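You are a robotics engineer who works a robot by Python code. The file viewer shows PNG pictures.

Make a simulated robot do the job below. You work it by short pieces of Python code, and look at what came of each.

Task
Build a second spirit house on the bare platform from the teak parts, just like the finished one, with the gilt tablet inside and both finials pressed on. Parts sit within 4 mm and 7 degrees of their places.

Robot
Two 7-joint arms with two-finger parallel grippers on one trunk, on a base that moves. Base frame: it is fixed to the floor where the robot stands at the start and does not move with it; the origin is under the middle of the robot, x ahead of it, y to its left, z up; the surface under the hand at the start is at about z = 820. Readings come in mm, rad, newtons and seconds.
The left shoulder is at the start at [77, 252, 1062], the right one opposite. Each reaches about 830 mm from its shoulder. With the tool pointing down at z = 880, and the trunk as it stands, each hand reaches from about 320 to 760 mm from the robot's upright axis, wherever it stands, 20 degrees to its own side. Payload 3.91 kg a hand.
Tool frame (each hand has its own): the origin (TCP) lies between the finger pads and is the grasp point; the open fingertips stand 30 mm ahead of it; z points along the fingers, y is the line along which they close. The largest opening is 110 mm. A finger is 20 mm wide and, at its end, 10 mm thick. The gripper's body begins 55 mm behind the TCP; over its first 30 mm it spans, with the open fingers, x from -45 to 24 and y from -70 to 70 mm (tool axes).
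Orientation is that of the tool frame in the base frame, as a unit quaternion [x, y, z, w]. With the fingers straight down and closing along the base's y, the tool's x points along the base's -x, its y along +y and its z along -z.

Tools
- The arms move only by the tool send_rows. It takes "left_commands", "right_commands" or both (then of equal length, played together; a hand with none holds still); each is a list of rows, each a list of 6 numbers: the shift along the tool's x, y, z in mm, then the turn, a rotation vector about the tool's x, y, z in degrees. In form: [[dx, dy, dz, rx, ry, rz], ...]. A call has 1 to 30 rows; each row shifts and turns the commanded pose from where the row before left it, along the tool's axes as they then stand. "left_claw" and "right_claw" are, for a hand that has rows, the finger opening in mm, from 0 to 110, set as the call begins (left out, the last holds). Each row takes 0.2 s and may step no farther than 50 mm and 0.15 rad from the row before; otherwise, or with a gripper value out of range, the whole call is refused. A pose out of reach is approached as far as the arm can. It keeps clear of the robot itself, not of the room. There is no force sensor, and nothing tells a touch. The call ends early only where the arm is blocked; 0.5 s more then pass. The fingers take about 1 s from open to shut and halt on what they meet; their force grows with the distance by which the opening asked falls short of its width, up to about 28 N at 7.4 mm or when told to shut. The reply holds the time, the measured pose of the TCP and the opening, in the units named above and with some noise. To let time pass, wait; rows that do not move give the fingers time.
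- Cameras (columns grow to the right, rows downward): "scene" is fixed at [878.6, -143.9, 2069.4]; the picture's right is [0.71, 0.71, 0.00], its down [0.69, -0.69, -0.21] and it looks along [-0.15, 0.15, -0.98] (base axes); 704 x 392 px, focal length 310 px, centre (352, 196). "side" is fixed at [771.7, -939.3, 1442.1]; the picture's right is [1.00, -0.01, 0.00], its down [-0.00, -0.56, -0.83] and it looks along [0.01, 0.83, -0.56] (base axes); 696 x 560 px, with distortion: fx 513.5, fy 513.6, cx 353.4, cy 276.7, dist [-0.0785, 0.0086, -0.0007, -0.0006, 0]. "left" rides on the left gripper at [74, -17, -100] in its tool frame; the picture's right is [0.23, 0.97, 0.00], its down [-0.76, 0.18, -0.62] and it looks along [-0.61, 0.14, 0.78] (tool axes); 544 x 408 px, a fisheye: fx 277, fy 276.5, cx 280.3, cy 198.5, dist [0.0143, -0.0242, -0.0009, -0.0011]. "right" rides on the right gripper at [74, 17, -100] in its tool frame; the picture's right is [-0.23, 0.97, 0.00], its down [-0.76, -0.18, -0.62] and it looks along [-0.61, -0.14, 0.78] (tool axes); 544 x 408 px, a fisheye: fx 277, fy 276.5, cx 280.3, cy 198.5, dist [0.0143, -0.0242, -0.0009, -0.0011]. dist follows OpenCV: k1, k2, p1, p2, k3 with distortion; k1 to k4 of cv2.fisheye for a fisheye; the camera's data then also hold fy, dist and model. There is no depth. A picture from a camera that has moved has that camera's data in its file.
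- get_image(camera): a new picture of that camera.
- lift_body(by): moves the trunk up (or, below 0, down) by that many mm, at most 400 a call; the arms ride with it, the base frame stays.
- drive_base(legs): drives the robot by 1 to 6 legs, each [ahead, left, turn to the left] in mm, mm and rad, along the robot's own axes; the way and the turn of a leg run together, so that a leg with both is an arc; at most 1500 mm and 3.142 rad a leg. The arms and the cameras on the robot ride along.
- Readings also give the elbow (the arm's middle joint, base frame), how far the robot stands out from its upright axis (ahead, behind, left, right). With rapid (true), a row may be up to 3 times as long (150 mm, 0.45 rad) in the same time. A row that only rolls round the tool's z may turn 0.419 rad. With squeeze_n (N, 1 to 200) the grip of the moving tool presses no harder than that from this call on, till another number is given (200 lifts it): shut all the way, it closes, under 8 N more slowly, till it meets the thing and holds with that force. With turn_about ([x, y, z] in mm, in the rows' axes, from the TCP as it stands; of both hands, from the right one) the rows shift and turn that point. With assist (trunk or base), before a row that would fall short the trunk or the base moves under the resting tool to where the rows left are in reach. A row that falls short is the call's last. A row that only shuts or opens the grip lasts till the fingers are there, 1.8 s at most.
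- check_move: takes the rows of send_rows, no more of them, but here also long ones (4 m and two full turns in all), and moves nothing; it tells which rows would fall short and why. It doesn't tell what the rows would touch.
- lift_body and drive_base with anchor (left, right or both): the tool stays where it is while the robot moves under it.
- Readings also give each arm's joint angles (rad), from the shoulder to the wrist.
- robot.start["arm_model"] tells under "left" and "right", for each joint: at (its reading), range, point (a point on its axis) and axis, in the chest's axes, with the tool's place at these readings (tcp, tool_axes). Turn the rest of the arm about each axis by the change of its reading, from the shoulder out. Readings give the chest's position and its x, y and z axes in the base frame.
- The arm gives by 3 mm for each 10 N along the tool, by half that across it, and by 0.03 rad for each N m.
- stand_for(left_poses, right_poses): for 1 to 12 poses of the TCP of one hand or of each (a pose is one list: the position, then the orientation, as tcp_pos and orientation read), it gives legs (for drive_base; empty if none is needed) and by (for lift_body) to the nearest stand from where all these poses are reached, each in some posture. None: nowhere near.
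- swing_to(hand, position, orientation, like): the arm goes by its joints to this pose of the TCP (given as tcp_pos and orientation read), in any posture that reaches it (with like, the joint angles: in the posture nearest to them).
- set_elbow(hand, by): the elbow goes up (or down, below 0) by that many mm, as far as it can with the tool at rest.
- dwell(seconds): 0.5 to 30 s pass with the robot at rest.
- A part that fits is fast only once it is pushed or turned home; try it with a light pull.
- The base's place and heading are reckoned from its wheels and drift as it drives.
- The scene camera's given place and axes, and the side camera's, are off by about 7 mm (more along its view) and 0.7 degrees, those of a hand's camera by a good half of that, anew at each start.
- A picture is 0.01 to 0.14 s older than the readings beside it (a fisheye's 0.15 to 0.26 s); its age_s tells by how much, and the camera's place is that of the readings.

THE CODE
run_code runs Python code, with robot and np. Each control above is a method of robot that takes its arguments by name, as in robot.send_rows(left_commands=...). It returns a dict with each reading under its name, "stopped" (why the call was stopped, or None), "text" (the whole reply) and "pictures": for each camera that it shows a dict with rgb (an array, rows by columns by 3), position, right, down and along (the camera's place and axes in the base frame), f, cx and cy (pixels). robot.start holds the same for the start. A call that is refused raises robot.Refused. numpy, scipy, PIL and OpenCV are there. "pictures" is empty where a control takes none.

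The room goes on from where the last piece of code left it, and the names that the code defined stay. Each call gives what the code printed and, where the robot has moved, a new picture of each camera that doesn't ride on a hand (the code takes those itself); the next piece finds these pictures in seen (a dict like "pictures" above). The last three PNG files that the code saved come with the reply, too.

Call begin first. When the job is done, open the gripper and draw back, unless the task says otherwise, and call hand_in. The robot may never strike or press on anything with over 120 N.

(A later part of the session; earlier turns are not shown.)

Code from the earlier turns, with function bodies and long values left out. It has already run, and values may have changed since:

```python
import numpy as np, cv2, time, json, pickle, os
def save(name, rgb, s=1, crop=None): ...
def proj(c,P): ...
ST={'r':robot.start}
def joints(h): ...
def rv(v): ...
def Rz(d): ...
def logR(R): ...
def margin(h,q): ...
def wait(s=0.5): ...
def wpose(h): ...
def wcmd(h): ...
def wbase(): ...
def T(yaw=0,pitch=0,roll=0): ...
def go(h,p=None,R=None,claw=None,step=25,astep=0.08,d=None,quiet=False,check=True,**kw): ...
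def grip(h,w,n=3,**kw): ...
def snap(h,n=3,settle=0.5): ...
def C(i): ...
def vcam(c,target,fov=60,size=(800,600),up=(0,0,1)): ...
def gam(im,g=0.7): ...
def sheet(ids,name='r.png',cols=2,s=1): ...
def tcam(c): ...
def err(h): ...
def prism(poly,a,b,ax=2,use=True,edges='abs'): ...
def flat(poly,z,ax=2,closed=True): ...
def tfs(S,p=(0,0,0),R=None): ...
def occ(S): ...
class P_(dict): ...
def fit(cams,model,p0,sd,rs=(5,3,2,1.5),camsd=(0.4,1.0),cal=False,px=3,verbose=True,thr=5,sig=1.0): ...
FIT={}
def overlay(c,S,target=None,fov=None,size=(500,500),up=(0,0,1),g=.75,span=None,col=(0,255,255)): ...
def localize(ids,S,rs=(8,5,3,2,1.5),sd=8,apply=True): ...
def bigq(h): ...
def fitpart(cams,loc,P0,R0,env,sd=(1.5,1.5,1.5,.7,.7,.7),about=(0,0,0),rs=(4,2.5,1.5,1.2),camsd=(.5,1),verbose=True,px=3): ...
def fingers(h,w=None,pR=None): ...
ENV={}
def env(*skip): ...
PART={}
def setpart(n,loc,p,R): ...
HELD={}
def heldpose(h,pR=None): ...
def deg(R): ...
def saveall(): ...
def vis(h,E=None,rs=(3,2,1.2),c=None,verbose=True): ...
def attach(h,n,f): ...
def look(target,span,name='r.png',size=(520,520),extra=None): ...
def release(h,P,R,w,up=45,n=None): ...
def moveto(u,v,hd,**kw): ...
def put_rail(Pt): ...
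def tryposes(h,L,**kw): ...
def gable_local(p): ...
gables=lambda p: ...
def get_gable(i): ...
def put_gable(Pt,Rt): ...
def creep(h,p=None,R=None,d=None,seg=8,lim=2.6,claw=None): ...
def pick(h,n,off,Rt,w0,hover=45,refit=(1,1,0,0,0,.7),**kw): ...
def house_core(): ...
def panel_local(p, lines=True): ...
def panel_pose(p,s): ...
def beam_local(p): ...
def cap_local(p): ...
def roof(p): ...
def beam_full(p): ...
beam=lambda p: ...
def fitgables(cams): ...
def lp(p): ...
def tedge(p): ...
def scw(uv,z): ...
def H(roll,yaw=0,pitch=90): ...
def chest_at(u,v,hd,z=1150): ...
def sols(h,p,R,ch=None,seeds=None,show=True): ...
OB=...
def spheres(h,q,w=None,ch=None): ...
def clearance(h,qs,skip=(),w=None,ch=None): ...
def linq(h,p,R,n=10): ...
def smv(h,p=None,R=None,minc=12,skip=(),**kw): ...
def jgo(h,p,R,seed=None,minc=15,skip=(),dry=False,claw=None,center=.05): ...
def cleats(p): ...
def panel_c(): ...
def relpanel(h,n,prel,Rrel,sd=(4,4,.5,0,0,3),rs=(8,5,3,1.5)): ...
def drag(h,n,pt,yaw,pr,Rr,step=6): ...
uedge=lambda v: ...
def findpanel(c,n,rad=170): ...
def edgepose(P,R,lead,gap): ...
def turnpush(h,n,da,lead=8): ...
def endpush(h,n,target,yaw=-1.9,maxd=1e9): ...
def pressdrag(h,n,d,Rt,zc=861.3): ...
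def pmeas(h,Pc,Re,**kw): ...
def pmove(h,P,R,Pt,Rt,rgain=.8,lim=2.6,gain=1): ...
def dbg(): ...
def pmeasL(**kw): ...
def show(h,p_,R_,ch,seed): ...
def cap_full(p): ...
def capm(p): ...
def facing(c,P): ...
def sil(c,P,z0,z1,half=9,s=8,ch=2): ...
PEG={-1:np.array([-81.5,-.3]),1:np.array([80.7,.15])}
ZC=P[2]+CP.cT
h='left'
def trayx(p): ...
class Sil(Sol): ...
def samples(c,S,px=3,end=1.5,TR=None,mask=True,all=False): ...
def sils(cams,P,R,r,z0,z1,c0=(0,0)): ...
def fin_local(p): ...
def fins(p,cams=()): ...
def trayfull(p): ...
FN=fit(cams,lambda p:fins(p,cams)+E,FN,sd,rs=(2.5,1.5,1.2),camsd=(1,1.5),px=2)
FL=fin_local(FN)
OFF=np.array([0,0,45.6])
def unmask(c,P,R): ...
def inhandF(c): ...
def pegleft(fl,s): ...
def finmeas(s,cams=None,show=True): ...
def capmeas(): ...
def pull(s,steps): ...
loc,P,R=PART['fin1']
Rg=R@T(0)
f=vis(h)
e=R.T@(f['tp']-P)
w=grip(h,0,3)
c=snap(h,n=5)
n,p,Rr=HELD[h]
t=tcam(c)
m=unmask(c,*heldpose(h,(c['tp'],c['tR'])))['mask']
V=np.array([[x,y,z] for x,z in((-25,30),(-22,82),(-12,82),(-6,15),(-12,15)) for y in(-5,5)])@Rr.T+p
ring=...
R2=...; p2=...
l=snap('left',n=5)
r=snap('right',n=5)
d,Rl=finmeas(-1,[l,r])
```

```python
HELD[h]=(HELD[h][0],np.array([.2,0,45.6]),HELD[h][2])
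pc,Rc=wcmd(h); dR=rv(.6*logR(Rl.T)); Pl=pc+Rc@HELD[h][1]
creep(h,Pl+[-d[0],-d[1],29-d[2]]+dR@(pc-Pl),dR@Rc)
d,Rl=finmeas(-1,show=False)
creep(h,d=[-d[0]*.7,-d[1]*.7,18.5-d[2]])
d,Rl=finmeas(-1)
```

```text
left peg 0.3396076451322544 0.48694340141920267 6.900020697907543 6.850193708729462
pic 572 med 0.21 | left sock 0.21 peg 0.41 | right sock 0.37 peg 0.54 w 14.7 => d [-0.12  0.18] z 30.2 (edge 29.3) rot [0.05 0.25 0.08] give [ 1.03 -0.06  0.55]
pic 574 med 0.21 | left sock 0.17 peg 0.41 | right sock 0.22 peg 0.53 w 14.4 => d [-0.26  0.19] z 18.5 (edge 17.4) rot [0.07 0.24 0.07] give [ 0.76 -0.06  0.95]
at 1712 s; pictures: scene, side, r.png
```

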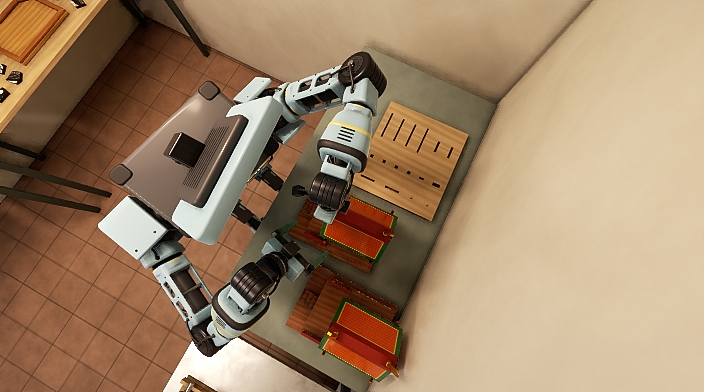

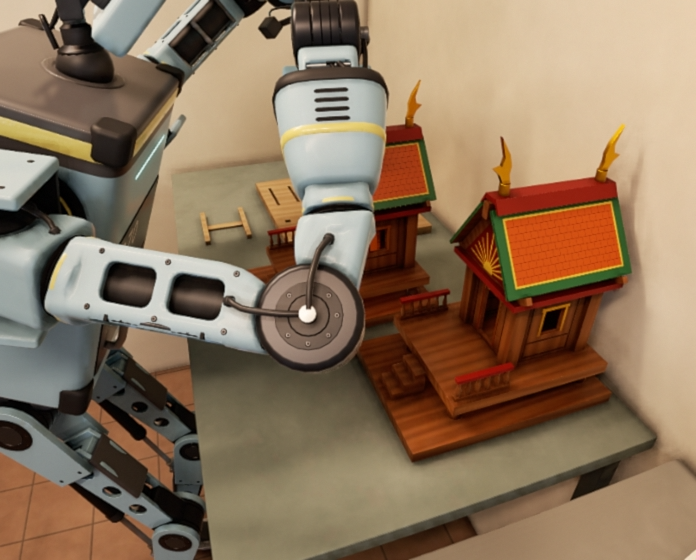

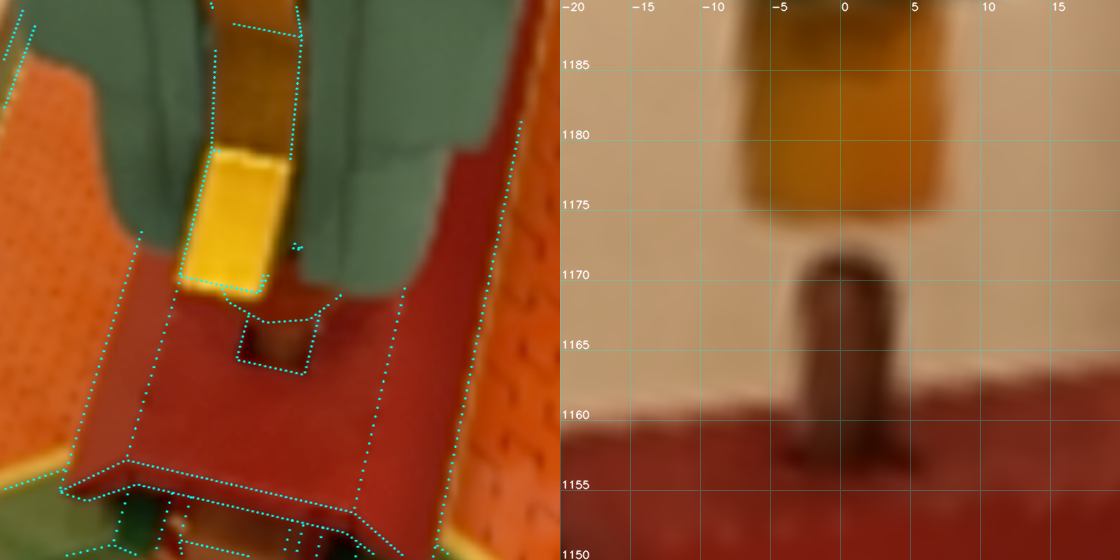

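```python
for dz in (3,2.5,2.5,3,3,2.5,2):
    z0=d[2]; c_=-d[:2]*.4*(np.abs(d[:2])>.25)
    go(h,d=[c_[0],c_[1],-dz],step=2,quiet=True,check=False); d,Rl=finmeas(-1)
    if z0-d[2]<dz-1.5: print('lags'); break
    if d[2]<1.2: break
```

```text
pic 576 med 0.21 | left sock 0.28 peg 0.41 | right sock 0.30 peg 0.47 w 14.4 => d [-0.15  0.1 ] z 15.6 (edge 14.5) rot [0.05 0.25 0.07] give [0.86 0.16 0.95]
pic 578 med 0.21 | left sock 0.53 peg 0.41 | right sock 0.32 peg 0.49 w 14.6 => d [-0.24 -0.18] z 12.8 (edge 11.5) rot [0.05 0.23 0.07] give [0.81 0.11 0.71]
pic 580 med 0.20 | left sock 0.61 peg 0.41 | right sock 0.30 peg 0.49 w 14.6 => d [-0.3  -0.27] z 10.8 (edge 9.4) rot [0.06 0.25 0.07] give [ 0.64 -0.56  0.39]
pic 582 med 0.20 | left sock 0.39 peg 0.41 | right sock 0.41 peg 0.49 w 14.8 => d [-0.08  0.  ] z 7.5 (edge 4.5) rot [0.07 0.23 0.07] give [0.13 0.13 0.89]
pic 584 med 0.20 | left sock 0.34 peg 0.41 | right sock 1.10 peg 0.49 w 14.5 => d [0.74 0.25] z 4.3 (edge 2.5) rot [0.05 0.23 0.07] give [ 1.08  0.37 -0.56]
pic 586 med 0.20 | left sock 0.54 peg 0.41 | right sock 0.56 peg 0.49 w 14.6 => d [ 0.03 -0.12] z 2.1 (edge 0.4) rot [0.05 0.23 0.07] give [0.86 0.12 0.27]
pic 588 med 0.21 | left sock 0.44 peg 0.41 | right sock 0.60 peg 0.49 w 14.5 => d [ 0.11 -0.  ] z 0.7 (edge -3.5) rot [0.05 0.22 0.07] give [ 0.82 -0.14  0.73]
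at 1723 s; pictures: scene, side, r.png
```

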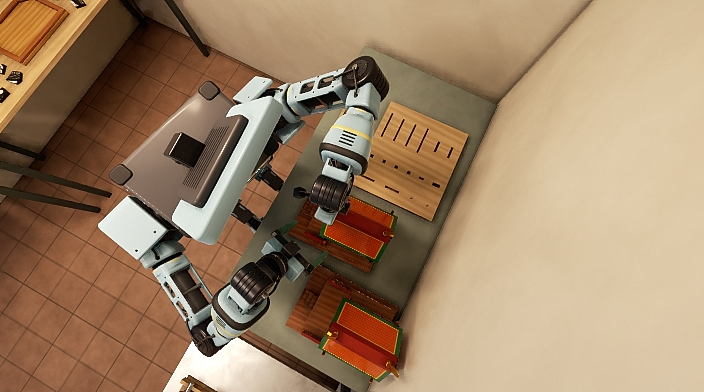

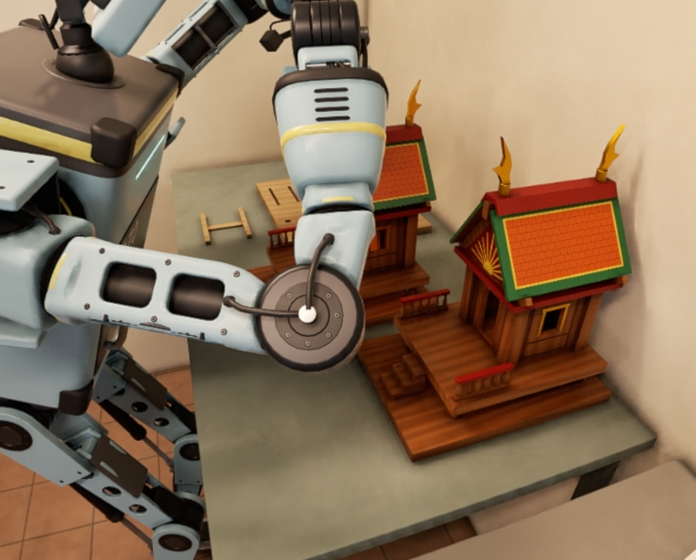

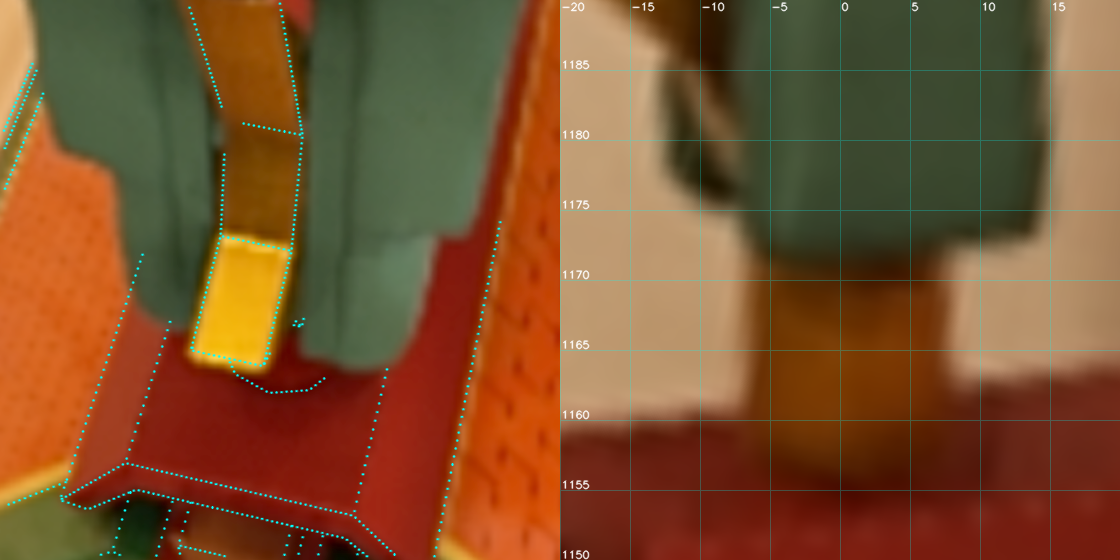

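```python
ZCMD=wcmd(h)[0][2]
for k in range(4):
    go(h,d=[0,0,-2.1],step=1,quiet=True,check=False); d,Rl=finmeas(-1)
    if err(h)[0][2]>9: break
dn=ZCMD-wcmd(h)[0][2]; print(dn,ST['r']['left_opening'])
pull(-1,[dn,1.5,1.5])
```

```text
pic 590 med 0.21 | left sock 0.39 peg 0.41 | right sock 0.35 peg 0.49 w 14.5 => d [-0.15 -0.01] z 0.6 (edge -3.6) rot [-0.01  0.19  0.08] give [0.92 0.23 2.39]
pic 592 med 0.22 | left sock 0.37 peg 0.41 | right sock 0.01 peg 0.49 w 14.5 => d [-0.55 -0.09] z 0.6 (edge -3.4) rot [-0.04  0.14  0.09] give [-0.05 -0.26  5.2 ]
pic 594 med 0.21 | left sock 0.33 peg 0.41 | right sock 0.03 peg 0.49 w 14.5 => d [-0.5  -0.04] z 0.6 (edge -3.7) rot [-0.12  0.09  0.1 ] give [-0.45  0.2   6.9 ]
pic 596 med 0.21 | left sock 0.32 peg 0.41 | right sock 0.06 peg 0.49 w 14.5 => d [-0.47 -0.01] z 0.5 (edge -3.5) rot [-0.2   0.07  0.09] give [-0.37  0.29  8.84]
8.400000000003274 6.5
pic 598 med 0.21 | left sock 0.39 peg 0.41 | right sock 0.31 peg 0.49 w 14.5 => d [-0.2  -0.02] z 0.8 (edge -3.2) rot [0.02 0.22 0.07] give [-0.7   0.03  1.41]
   cmd -0.0 cap ends [0.05 0.26]
pic 601 med 0.21 | left sock 0.32 peg 0.41 | right sock 0.31 peg 0.49 w 14.7 => d [-0.18  0.06] z 0.8 (edge -3.2) rot [0.05 0.25 0.06] give [-0.65  0.08 -0.12]
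   cmd +1.5 cap ends [-0.01  0.19]
pic 604 med 0.23 | left sock 0.38 peg 0.41 | right sock 0.26 peg 0.49 w 14.8 => d [-0.25 -0.03] z 2.6 (edge -1.8) rot [0.07 0.38 0.07] give [-0.84  0.04 -0.76]
   cmd +3.0 cap ends [1.71 1.36]
at 1735 s; pictures: scene, side, r.png, a.png
```

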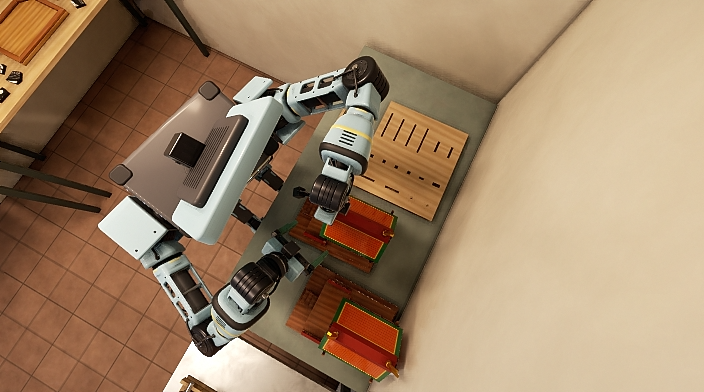

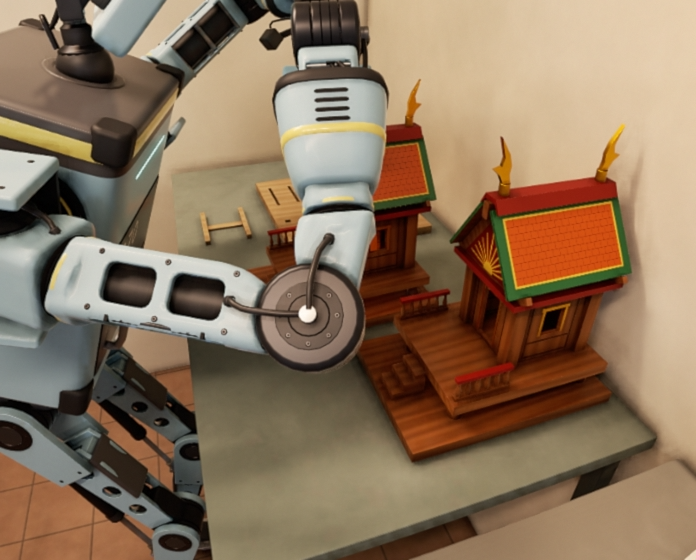

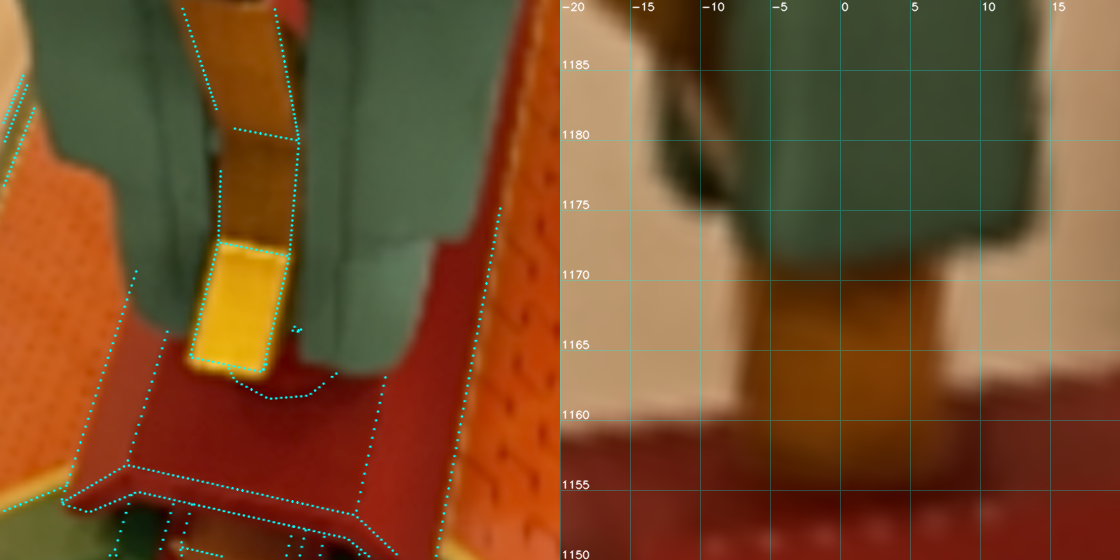

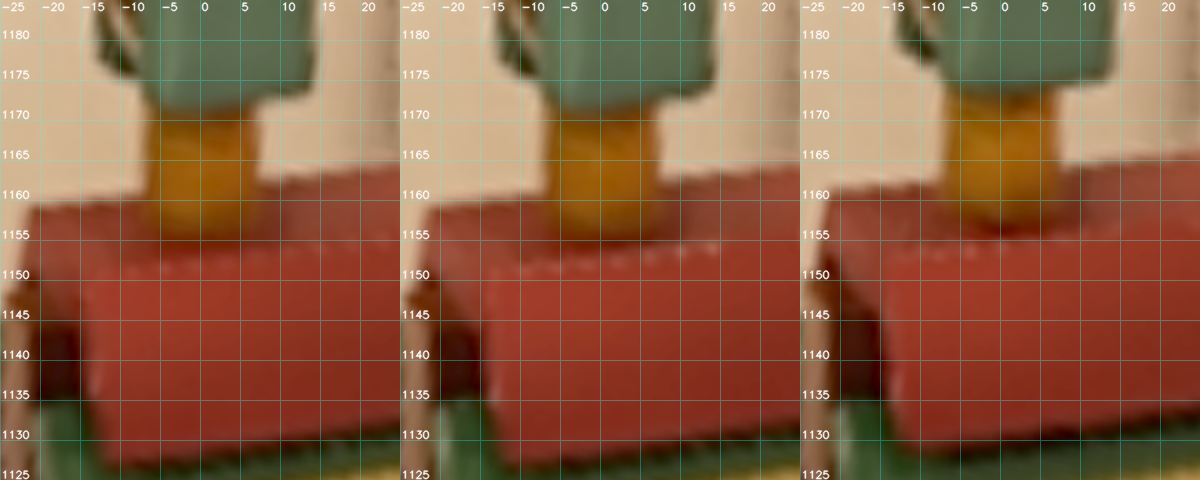

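```python
pull(-1,[-2.2,-2.2])
go(h,d=[0,0,2.2],step=1.5,quiet=True,check=False)
P,R=np.r_[PEG[-1]+[.4,-.3],ZC+.5],np.eye(3)
release(h,P,R,40,up=0)
creep(h,d=[0,0,30],seg=10,lim=3); go(h,d=[0,0,55],step=12,quiet=True)
l=snap('left',n=5); r=snap('right',n=5); cams=[l,r]
P,R=fitpart(cams,FL+sils(cams,P,R,FN.r,1,14),P,R,env('fin1'),sd=(1,1,1,1,1,3),camsd=(1,1.5),rs=(3,2,1.2),px=2); print(P-np.r_[PEG[-1],ZC],deg(R)); setpart('fin1',FL,P,R)
look([-40,0,1180],230,size=(650,650)); print('cap',capmeas()[0]); saveall()
OB['fin1']=([-105,-9,1150],[-72,9,1240])
```

```text
pic 607 med 0.22 | left sock 0.31 peg 0.41 | right sock 0.18 peg 0.49 w 14.7 => d [-0.32  0.03] z 1.3 (edge -3.0) rot [0.05 0.37 0.07] give [-1.02  0.09  0.47]
   cmd +0.8 cap ends [0.53 0.09]
pic 610 med 0.21 | left sock 0.39 peg 0.41 | right sock 0.49 peg 0.49 w 14.5 => d [0.   0.02] z 0.7 (edge -3.5) rot [-0.    0.22  0.07] give [-0.74  0.35  2.31]
   cmd -1.4 cap ends [0.05 0.32]
fit n=4055 med=0.21 | x=-0.05(0.3) y=-0.04(0.4) z=0.39(0.3) rx=0.00(0.5) ry=0.02(0.3) rz=-1.20(1.2)
[ 0.35 -0.34  0.89] [ 0.    0.02 -1.2 ]
cap [0.13 0.25]
at 1748 s; pictures: scene, side, a.png, r.png
```

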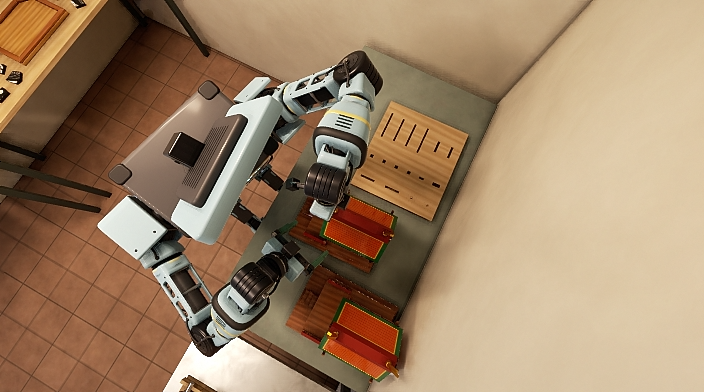

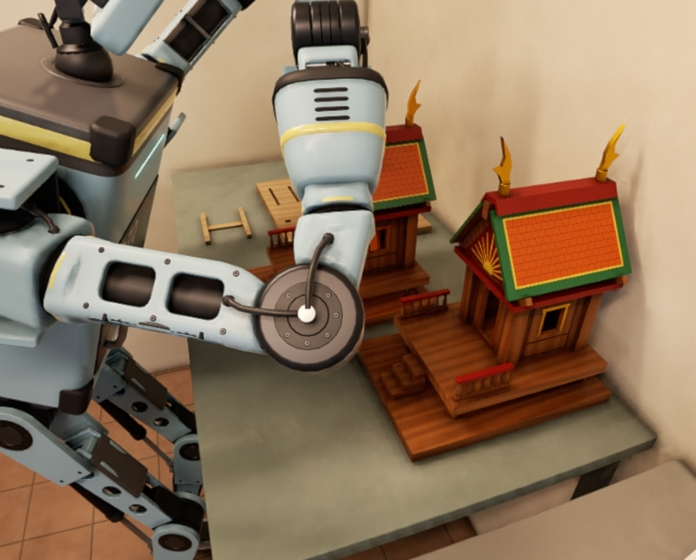

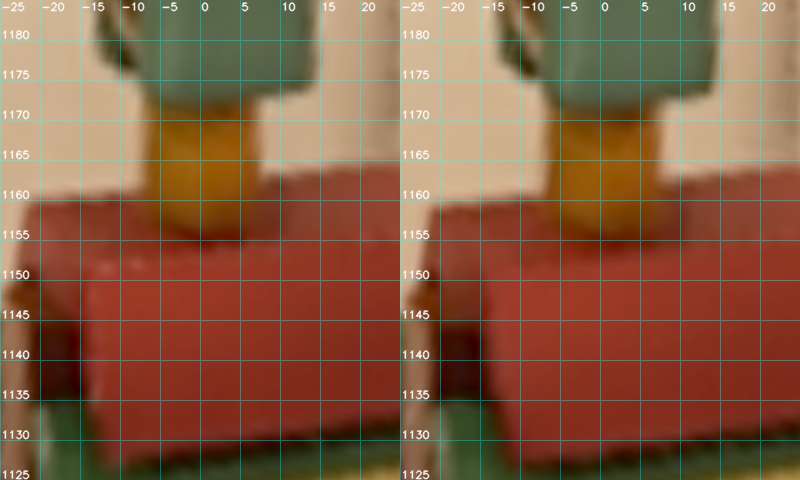

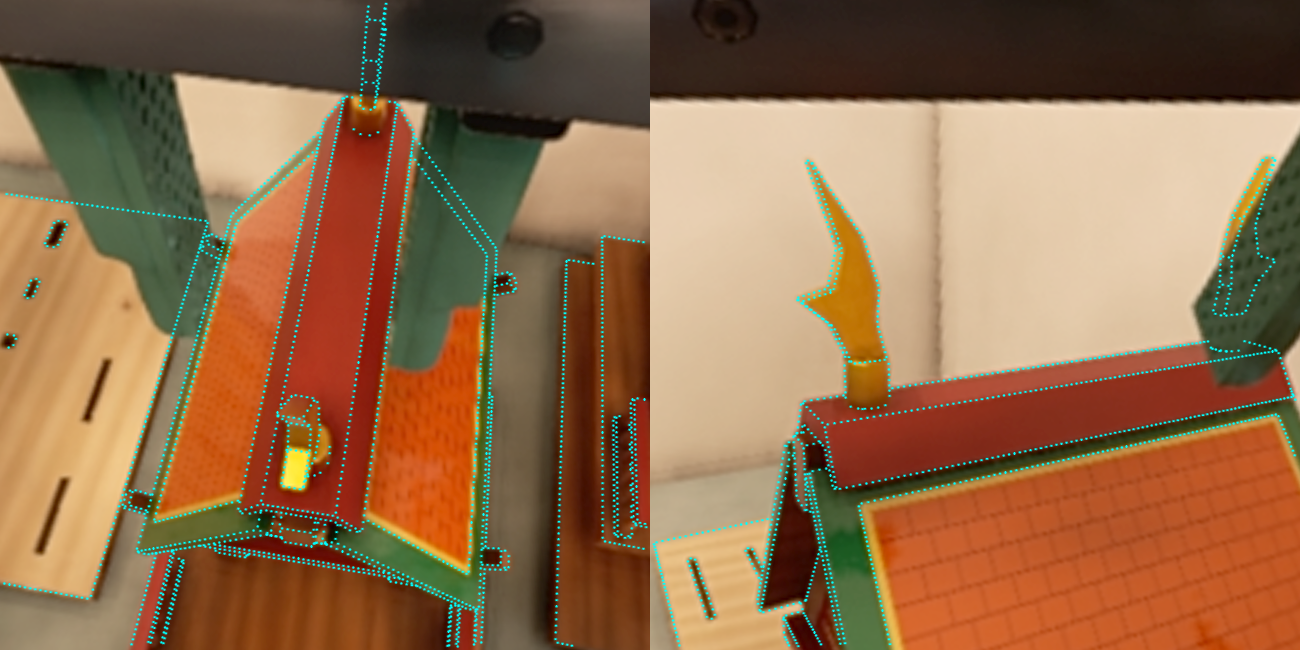

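```python
smv('left',np.array([-100,130,1290.]),T(0,5),minc=5,step=14)
smv('left',np.array([-90,300,1200.]),T(-25,30),minc=40,claw=110)
smv('right',np.array([-150,-260,1290.]),T(55,50),minc=45)
moveto(-800,-100,0,turn_first=False)
print(wpose('left')[0],wpose('right')[0]); bigq('left'); bigq('right')
l=snap('left',n=5); r=snap('right',n=5); p=localize([l['id'],r['id']],env()); print(l['id'],r['id'])
save('c.png',np.hstack([l['rgb'],r['rgb']]))
```

```text
l [-100.52  130.28 1288.8 ] q [ 2.83  0.94 -1.65  1.94  2.22 -1.92  1.36] clear ('fin1', (16, 'tip'))
l [ -88.69  300.08 1198.3 ] q [ 2.68  1.74 -1.51  2.31  1.8  -1.75  0.44] clear ('fin1', (69, 'tip'))
r [-150.3 -260.4 1290.5] q [ 1.76  0.65 -0.48  2.07  1.76 -1.64  0.2 ] clear ('ridge', (96, 'tip'))
drive None [79.0, -401.9, 0.336] chest [106.8, -390.6, 1193.0]
base [-800.83  -98.92    0.39]
[-490.59  334.35 1199.6 ] [-398.22 -222.09 1290.2 ]
l q [ 2.68  1.74 -1.51  2.31  1.8  -1.75  0.45] elbow [-781.59  487.87 1168.8 ]
r q [ 1.76  0.65 -0.48  2.07  1.76 -1.64  0.2 ] elbow [-475.78 -538.19 1164.2 ]
fit n=2105 med=0.22 | u=-0.20(0.4) v=6.74(0.5) yaw=0.43(0.0) z=0.02(0.3)
616 617
at 1759 s; pictures: scene, side, c.png
```

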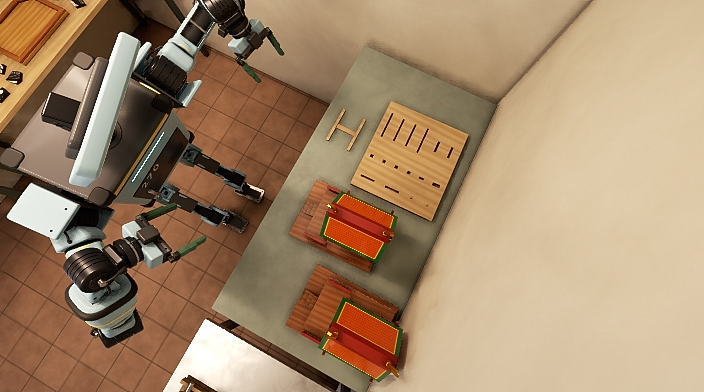

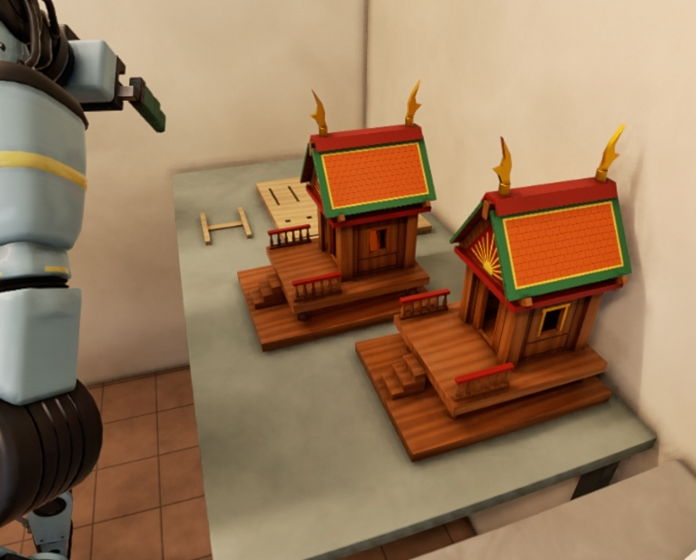

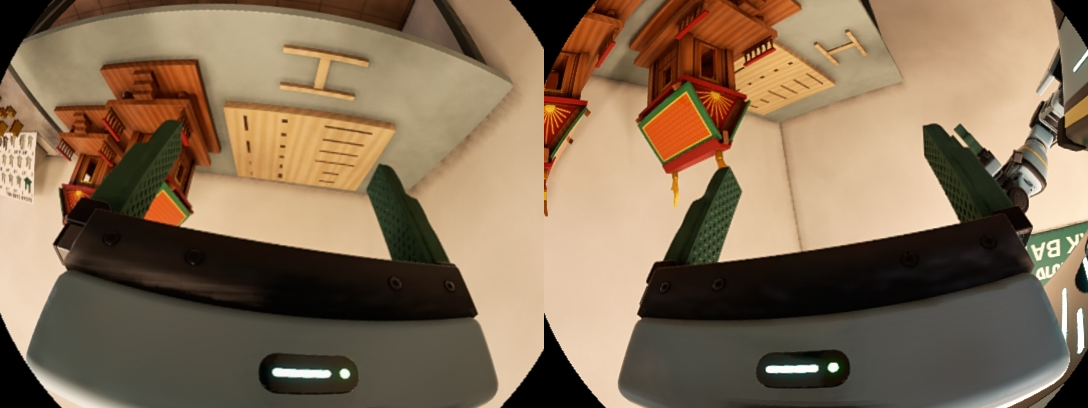

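```python
idsZ=[]
for hh,p_,R_ in (('right',[-300,-150,1200.],T(35,52)),('right',[-300,-40,1050.],T(15,52)),('right',[-200,-330,1200.],T(15,58)),('right',[-220,-340,1060.],T(12,52)),('left',[-300,260,1150.],T(-40,45)),('left',[-180,260,1130.],T(-55,50))):
    qs=linq(hh,np.array(p_),R_,8); m=min(margin(hh,x).min() for x in qs); cl=clearance(hh,qs); print(hh,p_,'m %.2f'%m,cl[0])
    if m<.03 or cl[0][1][0]<50: print('skip'); continue
    try: smv(hh,np.array(p_),R_,minc=50)
    except RuntimeError as e: print(str(e)[:200]); continue
    idsZ.append(snap(hh,n=5)['id'])
print(idsZ); sheet(idsZ,cols=3)
```

```text
right [-300, -150, 1200.0] m 0.38 ('t2stuff', (163, 'elbow'))
r [-301.92 -149.52 1199.8 ] q [ 1.71  0.48 -0.85  2.09  0.99 -1.57  0.73] clear ('t2stuff', (163, 'elbow'))
right [-300, -40, 1050.0] m 0.33 ('deck', (119, 'tip'))
r [-300.77  -41.54 1050.4 ] q [ 1.54  0.14 -1.24  1.94  0.37 -1.68  1.18] clear ('deck', (119, 'tip'))
right [-200, -330, 1200.0] m 0.35 ('deck', (128, 'tip'))
r [-200.4  -330.43 1200.3 ] q [ 1.65  0.82 -0.81  1.93  0.91 -1.34  0.65] clear ('deck', (126, 'tip'))
right [-220, -340, 1060.0] m 0.48 ('t2stuff', (163, 'forearm'))
r [-218.67 -340.25 1057.7 ] q [ 1.38  0.91 -0.9   2.04  0.72 -1.22  0.77] clear ('t2stuff', (163, 'forearm'))
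left [-300, 260, 1150.0] m 0.23 ('wallL', (231, 'elbow'))
l [-300.49  258.85 1150.4 ] q [ 2.33  1.4  -1.7   1.94  1.84 -1.01 -0.17] clear ('wallL', (231, 'elbow'))
left [-180, 260, 1130.0] m 0.61 ('eaves', (156, 'tip'))
l [-180.89  259.99 1130.1 ] q [ 2.1   1.05 -1.61  1.3   2.24 -1.04 -0.85] clear ('eaves', (156, 'tip'))
[618, 619, 620, 621, 622, 623]
at 1776 s; pictures: scene, side, r.png
```

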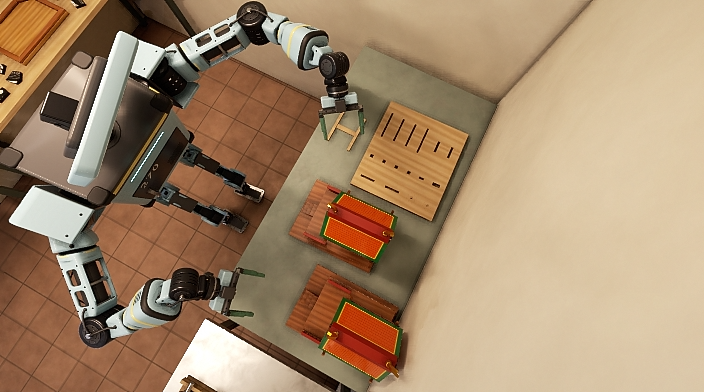

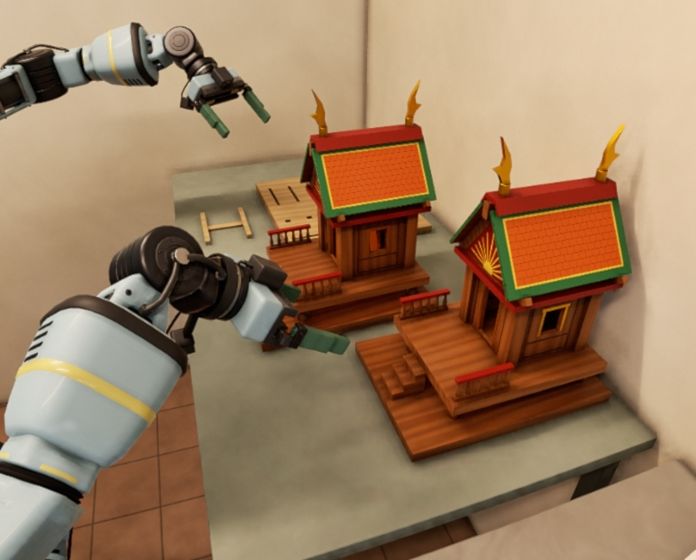

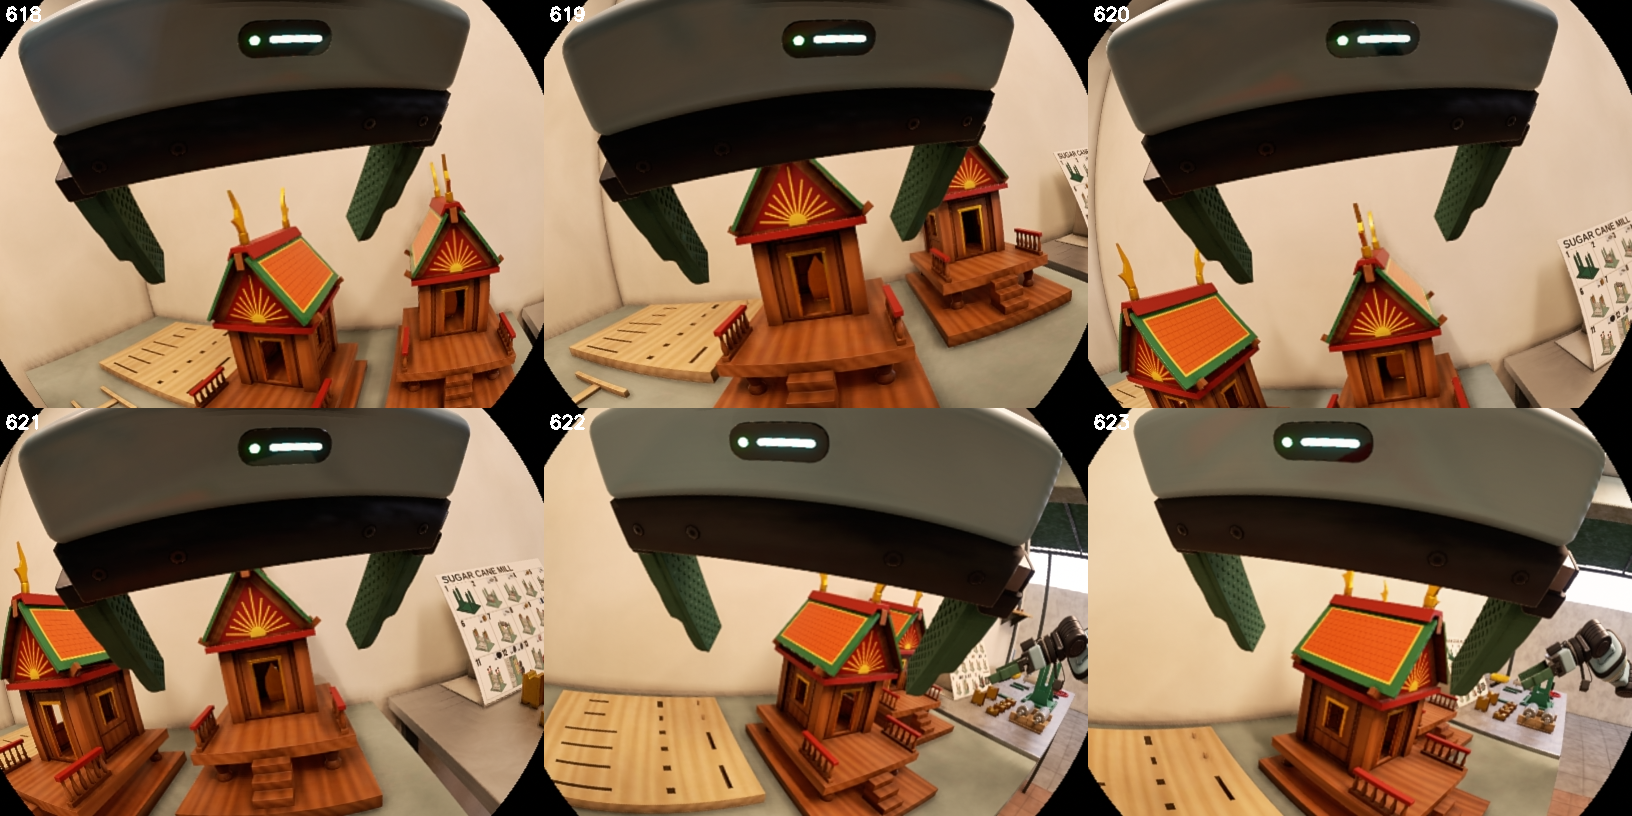

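```python
cams=[C(i) for i in idsZ]
fit(cams,lambda p:env(),P_(),{},rs=(3,2,1.2),camsd=(1.2,2)); FC=FIT['cams']
RF=Rz(-2.0); OF=np.array([150.6,-311.3,0])
MINE=[n for n in PART if n in ENV]
EM=env('model')
def twin(skip=None): return sum([tfs(ENV[n],OF,RF) for n in MINE+['plat'] if n!=skip],[])
pf=fit(FC,lambda p:tfs(sum([ENV[n] for n in MINE+['plat']],[]),[p.u,p.v,p.z],Rz(p.yaw))+occ(EM),P_(u=OF[0],v=OF[1],z=0,yaw=-2),dict(u=2,v=2,z=1,yaw=1),rs=(3,2,1.2),camsd=None)
RF=Rz(pf.yaw); OF=np.array([pf.u,pf.v,pf.z])
for n in MINE:
    loc,P0,R0=PART[n]
    P,R=fitpart(FC,loc,P0,R0,occ(env(n,'model')+twin()),sd=(1.5,1.5,1.5,1,1,2),camsd=None,rs=(2.5,1.5,1.2),verbose=False); n1=FIT['n']
    P2,R2=fitpart(FC,loc,OF+RF@P0,RF@R0,occ(EM+twin(n)),sd=(1.5,1.5,1.5,1,1,2),camsd=None,rs=(2.5,1.5,1.2),verbose=False); n2=FIT['n']
    print('%-7s'%n,'mine',P-P0,deg(R@R0.T),n1,'| finished',RF.T@(P2-OF)-P0,deg(RF.T@R2@R0.T),n2)
S=EM+twin()
save('a.png',np.hstack([gam(vcam(FC[1],np.array([-60,0,990.]),34,(620,800))['rgb'],.65),gam(vcam(FC[3],OF+RF@[-60,0,990.],29,(620,800))['rgb'],.65)]))
save('r.png',np.hstack([overlay(FC[0],S,np.array([20,-150,1090.]),span=560,size=(900,700)),overlay(FC[2],S,OF+[-20,0,1180.],span=200,size=(500,700))]))
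```

```text
fit n=8568 med=0.21 | 
fit n=2970 med=0.23 | u=150.99(0.2) v=-311.41(0.1) z=0.02(0.1) yaw=-2.04(0.1)
post0   mine [-0.34 -0.04 -0.1 ] [ 0.08 -0.08  0.02] 136 | finished [0. 0. 0.] [0. 0. 0.] 0
wall0   mine [-0.   -0.23  0.25] [ 0.01 -0.05 -0.2 ] 18 | finished [-0.  0.  0.] [ 0.  0. -0.] 0
post1   mine [ 0.34 -0.11 -0.02] [-0.12 -0.    0.08] 305 | finished [ 0.35  0.07 -0.48] [-0.05  0.11  0.19] 198
wall1   mine [0. 0. 0.] [0. 0. 0.] 0 | finished [0. 0. 0.] [0. 0. 0.] 0
post2   mine [-0.01 -0.02  0.05] [ 0.1  -0.04 -0.55] 324 | finished [-0.28  0.05 -0.1 ] [0.1  0.2  0.31] 222
wall2   mine [0.77 0.   0.38] [0.   0.01 0.22] 71 | finished [-0.5  -0.    0.53] [-0.02  0.12  0.02] 94
post3   mine [-0.33 -0.33 -0.26] [0.12 0.   0.22] 109 | finished [-0.31 -0.07 -0.  ] [ 0.03 -0.06 -0.02] 27
wall3   mine [0.   0.17 0.24] [-0.01  0.09 -0.3 ] 18 | finished [ 0. -0.  0.] [ 0.  0. -0.] 0
tablet  mine [0. 0. 0.] [0. 0. 0.] 0 | finished [-0.  0.  0.] [ 0.  0. -0.] 0
stairs  mine [ 0.33 -0.   -0.18] [-0.13 -0.3   0.13] 161 | finished [ 0.26 -0.07 -0.28] [-0.2  -0.33  0.19] 259
rail0   mine [0.08 0.15 0.14] [-0.01 -0.02  0.  ] 337 | finished [-0.2  -0.04  0.24] [ 0.33 -0.12  0.11] 161
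rail1   mine [0.01 0.08 0.24] [-0.12 -0.03  0.09] 327 | finished [-0.39  0.36  0.18] [-0.07  0.05  0.11] 175
plate   mine [ 0.23 -0.24  0.46] [ 0.05 -0.1  -0.09] 593 | finished [-0.26  0.15 -0.07] [0.07 0.27 0.1 ] 289
gable0  mine [-0.1  -0.23 -0.03] [-0.02  0.1  -0.03] 301 | finished [0.06 0.1  0.26] [ 0.    0.12 -0.38] 230
gable1  mine [-0.34 -0.25  0.05] [ 0.2  -0.02  0.07] 29 | finished [-0.01 -0.18 -0.02] [ 0.06  0.02 -0.08] 11
beam    mine [-0.27 -0.11  0.19] [-0.01  0.13  0.12] 55 | finished [-0.07 -0.04 -0.1 ] [ 0.01 -0.07  0.13] 24
panelN  mine [-0.42 -0.07 -0.4 ] [0.13 0.14 0.06] 576 | finished [ 0.82 -0.02  0.01] [ 0.13  0.17 -0.09] 250
panelF  mine [ 0.09 -0.02 -0.42] [-0.17  0.14  0.01] 529 | finished [ 0.54 -0.08  0.44] [0.13 0.13 0.26] 246
cap     mine [ 0.18 -0.03 -0.28] [-0.24 -0.04 -0.05] 407 | finished [ 0.2  -0.39 -0.43] [ 0.26  0.03 -0.06] 101
fin0    mine [-0.25 -0.08  0.23] [ 0.03 -0.07 -0.14] 31 | finished [-0.13 -0.27  0.08] [ 0.   -0.03  0.13] 45
fin1    mine [-0.14 -0.02 -0.52] [-0.01 -0.03  0.64] 100 | finished [ 0.08 -0.06 -0.37] [-0.06  0.02  0.23] 70
at 1776 s; pictures: a.png, r.png
```

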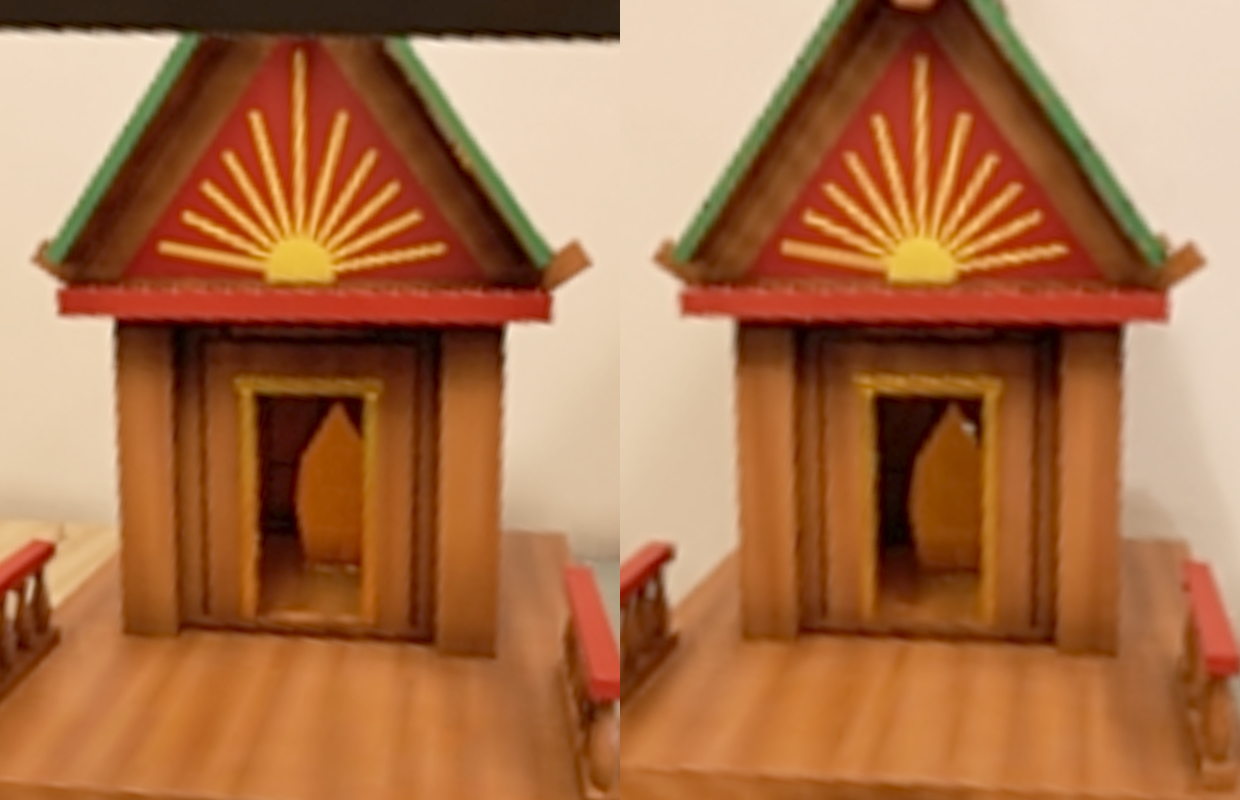

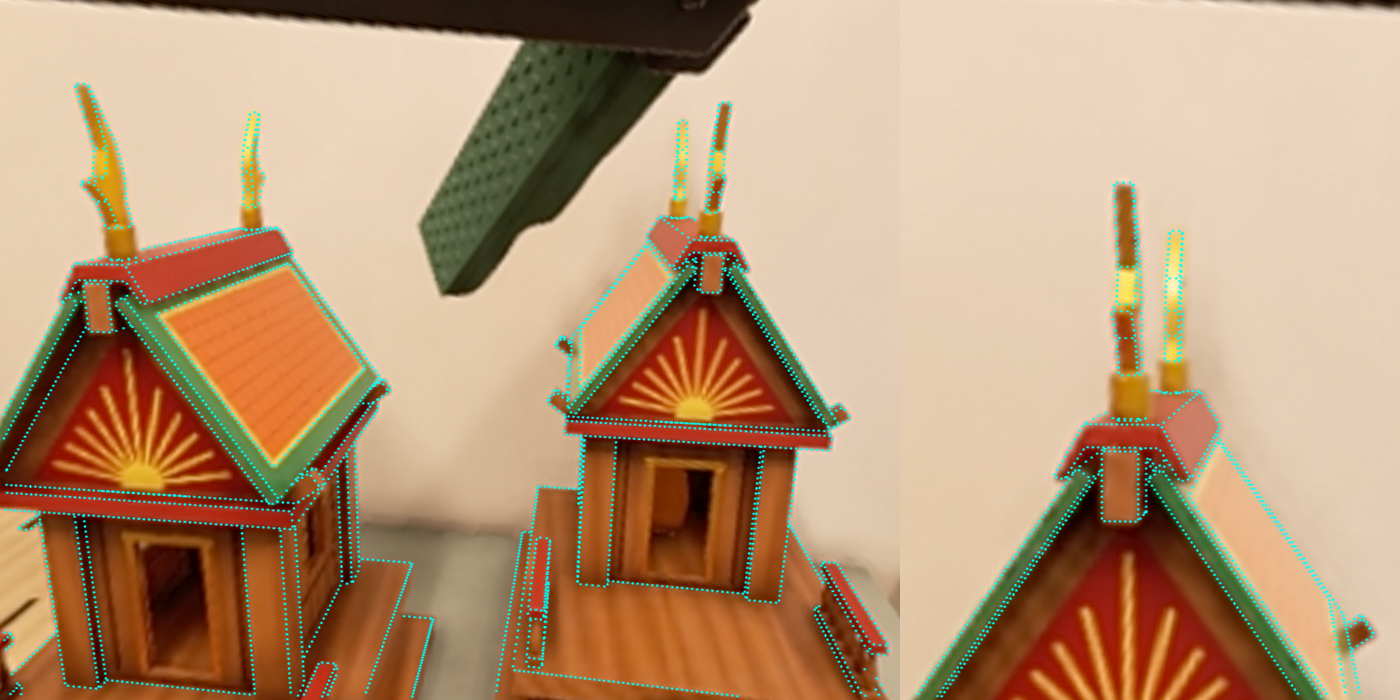

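```python
ims=[]
for c in (FC[3],FC[2],FC[0],FC[1]):
    ims.append(gam(vcam(c,OF+RF@[-40,0,955.],2*np.degrees(np.arctan(45/np.linalg.norm(OF+RF@[-40,0,955.]-c['position']))),(380,520))['rgb'],.55))
save('a.png',np.hstack(ims))
loc,P0,R0=PART['tablet']
def door(S,O=np.zeros(3),R=np.eye(3)):
    parts=[prism([(-50,898),(-19,898),(-19,1020),(-50,1020)],-68,-62,ax=0,use=False),prism([(19,898),(50,898),(50,1020),(19,1020)],-68,-62,ax=0,use=False),prism([(-50,992),(50,992),(50,1020),(-50,1020)],-68,-62,ax=0,use=False)]
    return tfs(parts,O,R)
ims=[]
for nm,c,O,R in (('mine',FC[1],np.zeros(3),np.eye(3)),('finished',FC[3],OF,RF)):
    P,R_=fitpart([c],loc,O+R@P0,R@R0,door(None,O,R),sd=(.3,2,2,1.5,.5,.5),camsd=None,rs=(2.5,1.5,1.2),px=2); print(nm,R.T@(P-O)-P0,deg(R.T@R_@R0.T))
    ims.append(overlay(c,FIT['S'],O+R@[20,0,940.],span=130,size=(500,600),g=.55))
save('r.png',np.hstack(ims))
```

```text
fit n=31 med=0.13 | x=0.01(0.3) y=-0.13(0.7) z=0.84(0.7) rx=-0.06(0.9) ry=0.00(0.5) rz=0.01(0.5)
mine [ 0.01 -0.13  0.84] [-0.06  0.    0.01]
fit n=29 med=0.21 | x=0.00(0.3) y=0.13(0.9) z=0.53(0.9) rx=-0.04(1.0) ry=0.01(0.5) rz=-0.00(0.5)
finished [-0.    0.13  0.53] [-0.04  0.01 -0.  ]
at 1776 s; pictures: a.png, r.png
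```

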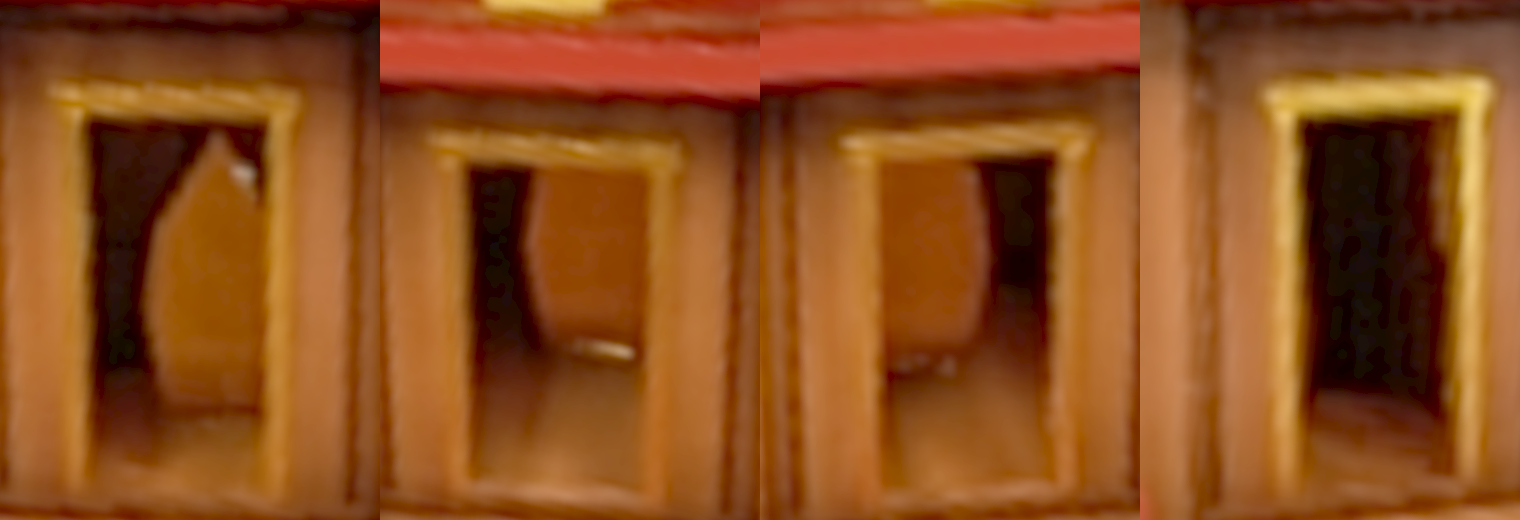

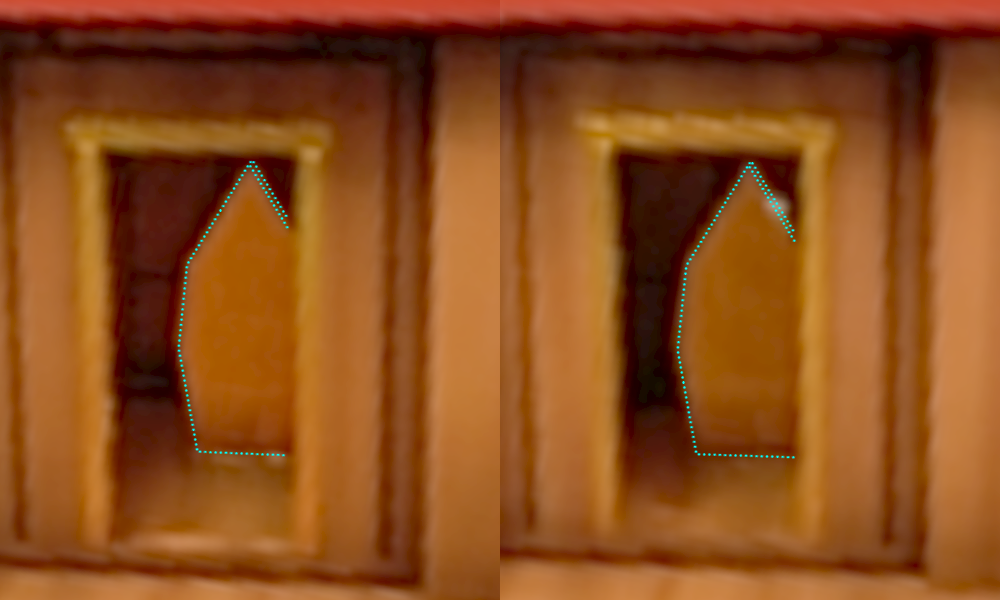

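```python
b=wbase(); moveto(b[0]-130,b[1],b[2])
wait(2)
print(ST['r']['left_opening'],ST['r']['right_opening'],wpose('left')[0],wpose('right')[0],clearance('left',[joints('left')]),clearance('right',[joints('right')]))
s1=robot.get_image(camera='scene')['pictures']['scene']['rgb']; d1=robot.get_image(camera='side')['pictures']['side']['rgb']
save('a.png',np.vstack([robot.start['pictures']['scene']['rgb'],s1]),1.3)
save('c.png',np.hstack([robot.start['pictures']['side']['rgb'],d1]))
```

```text
drive None [-44.6, -445.9, 0.332] chest [-16.3, -433.9, 1195.9]
base [-933.74 -100.27   -0.27]
110.0 110.0 [-310.54  257.07 1130.6 ] [-351.16 -340.69 1058.5 ] [('eaves', (225, 'tip')), ('deck', (244, 'tip')), ('house', (252, 'tip'))] [('table', (215, 'tip')), ('t2stuff', (232, 'finger')), ('table2', (245, 'tip'))]
at 1780 s; pictures: scene, side, a.png, c.png
```

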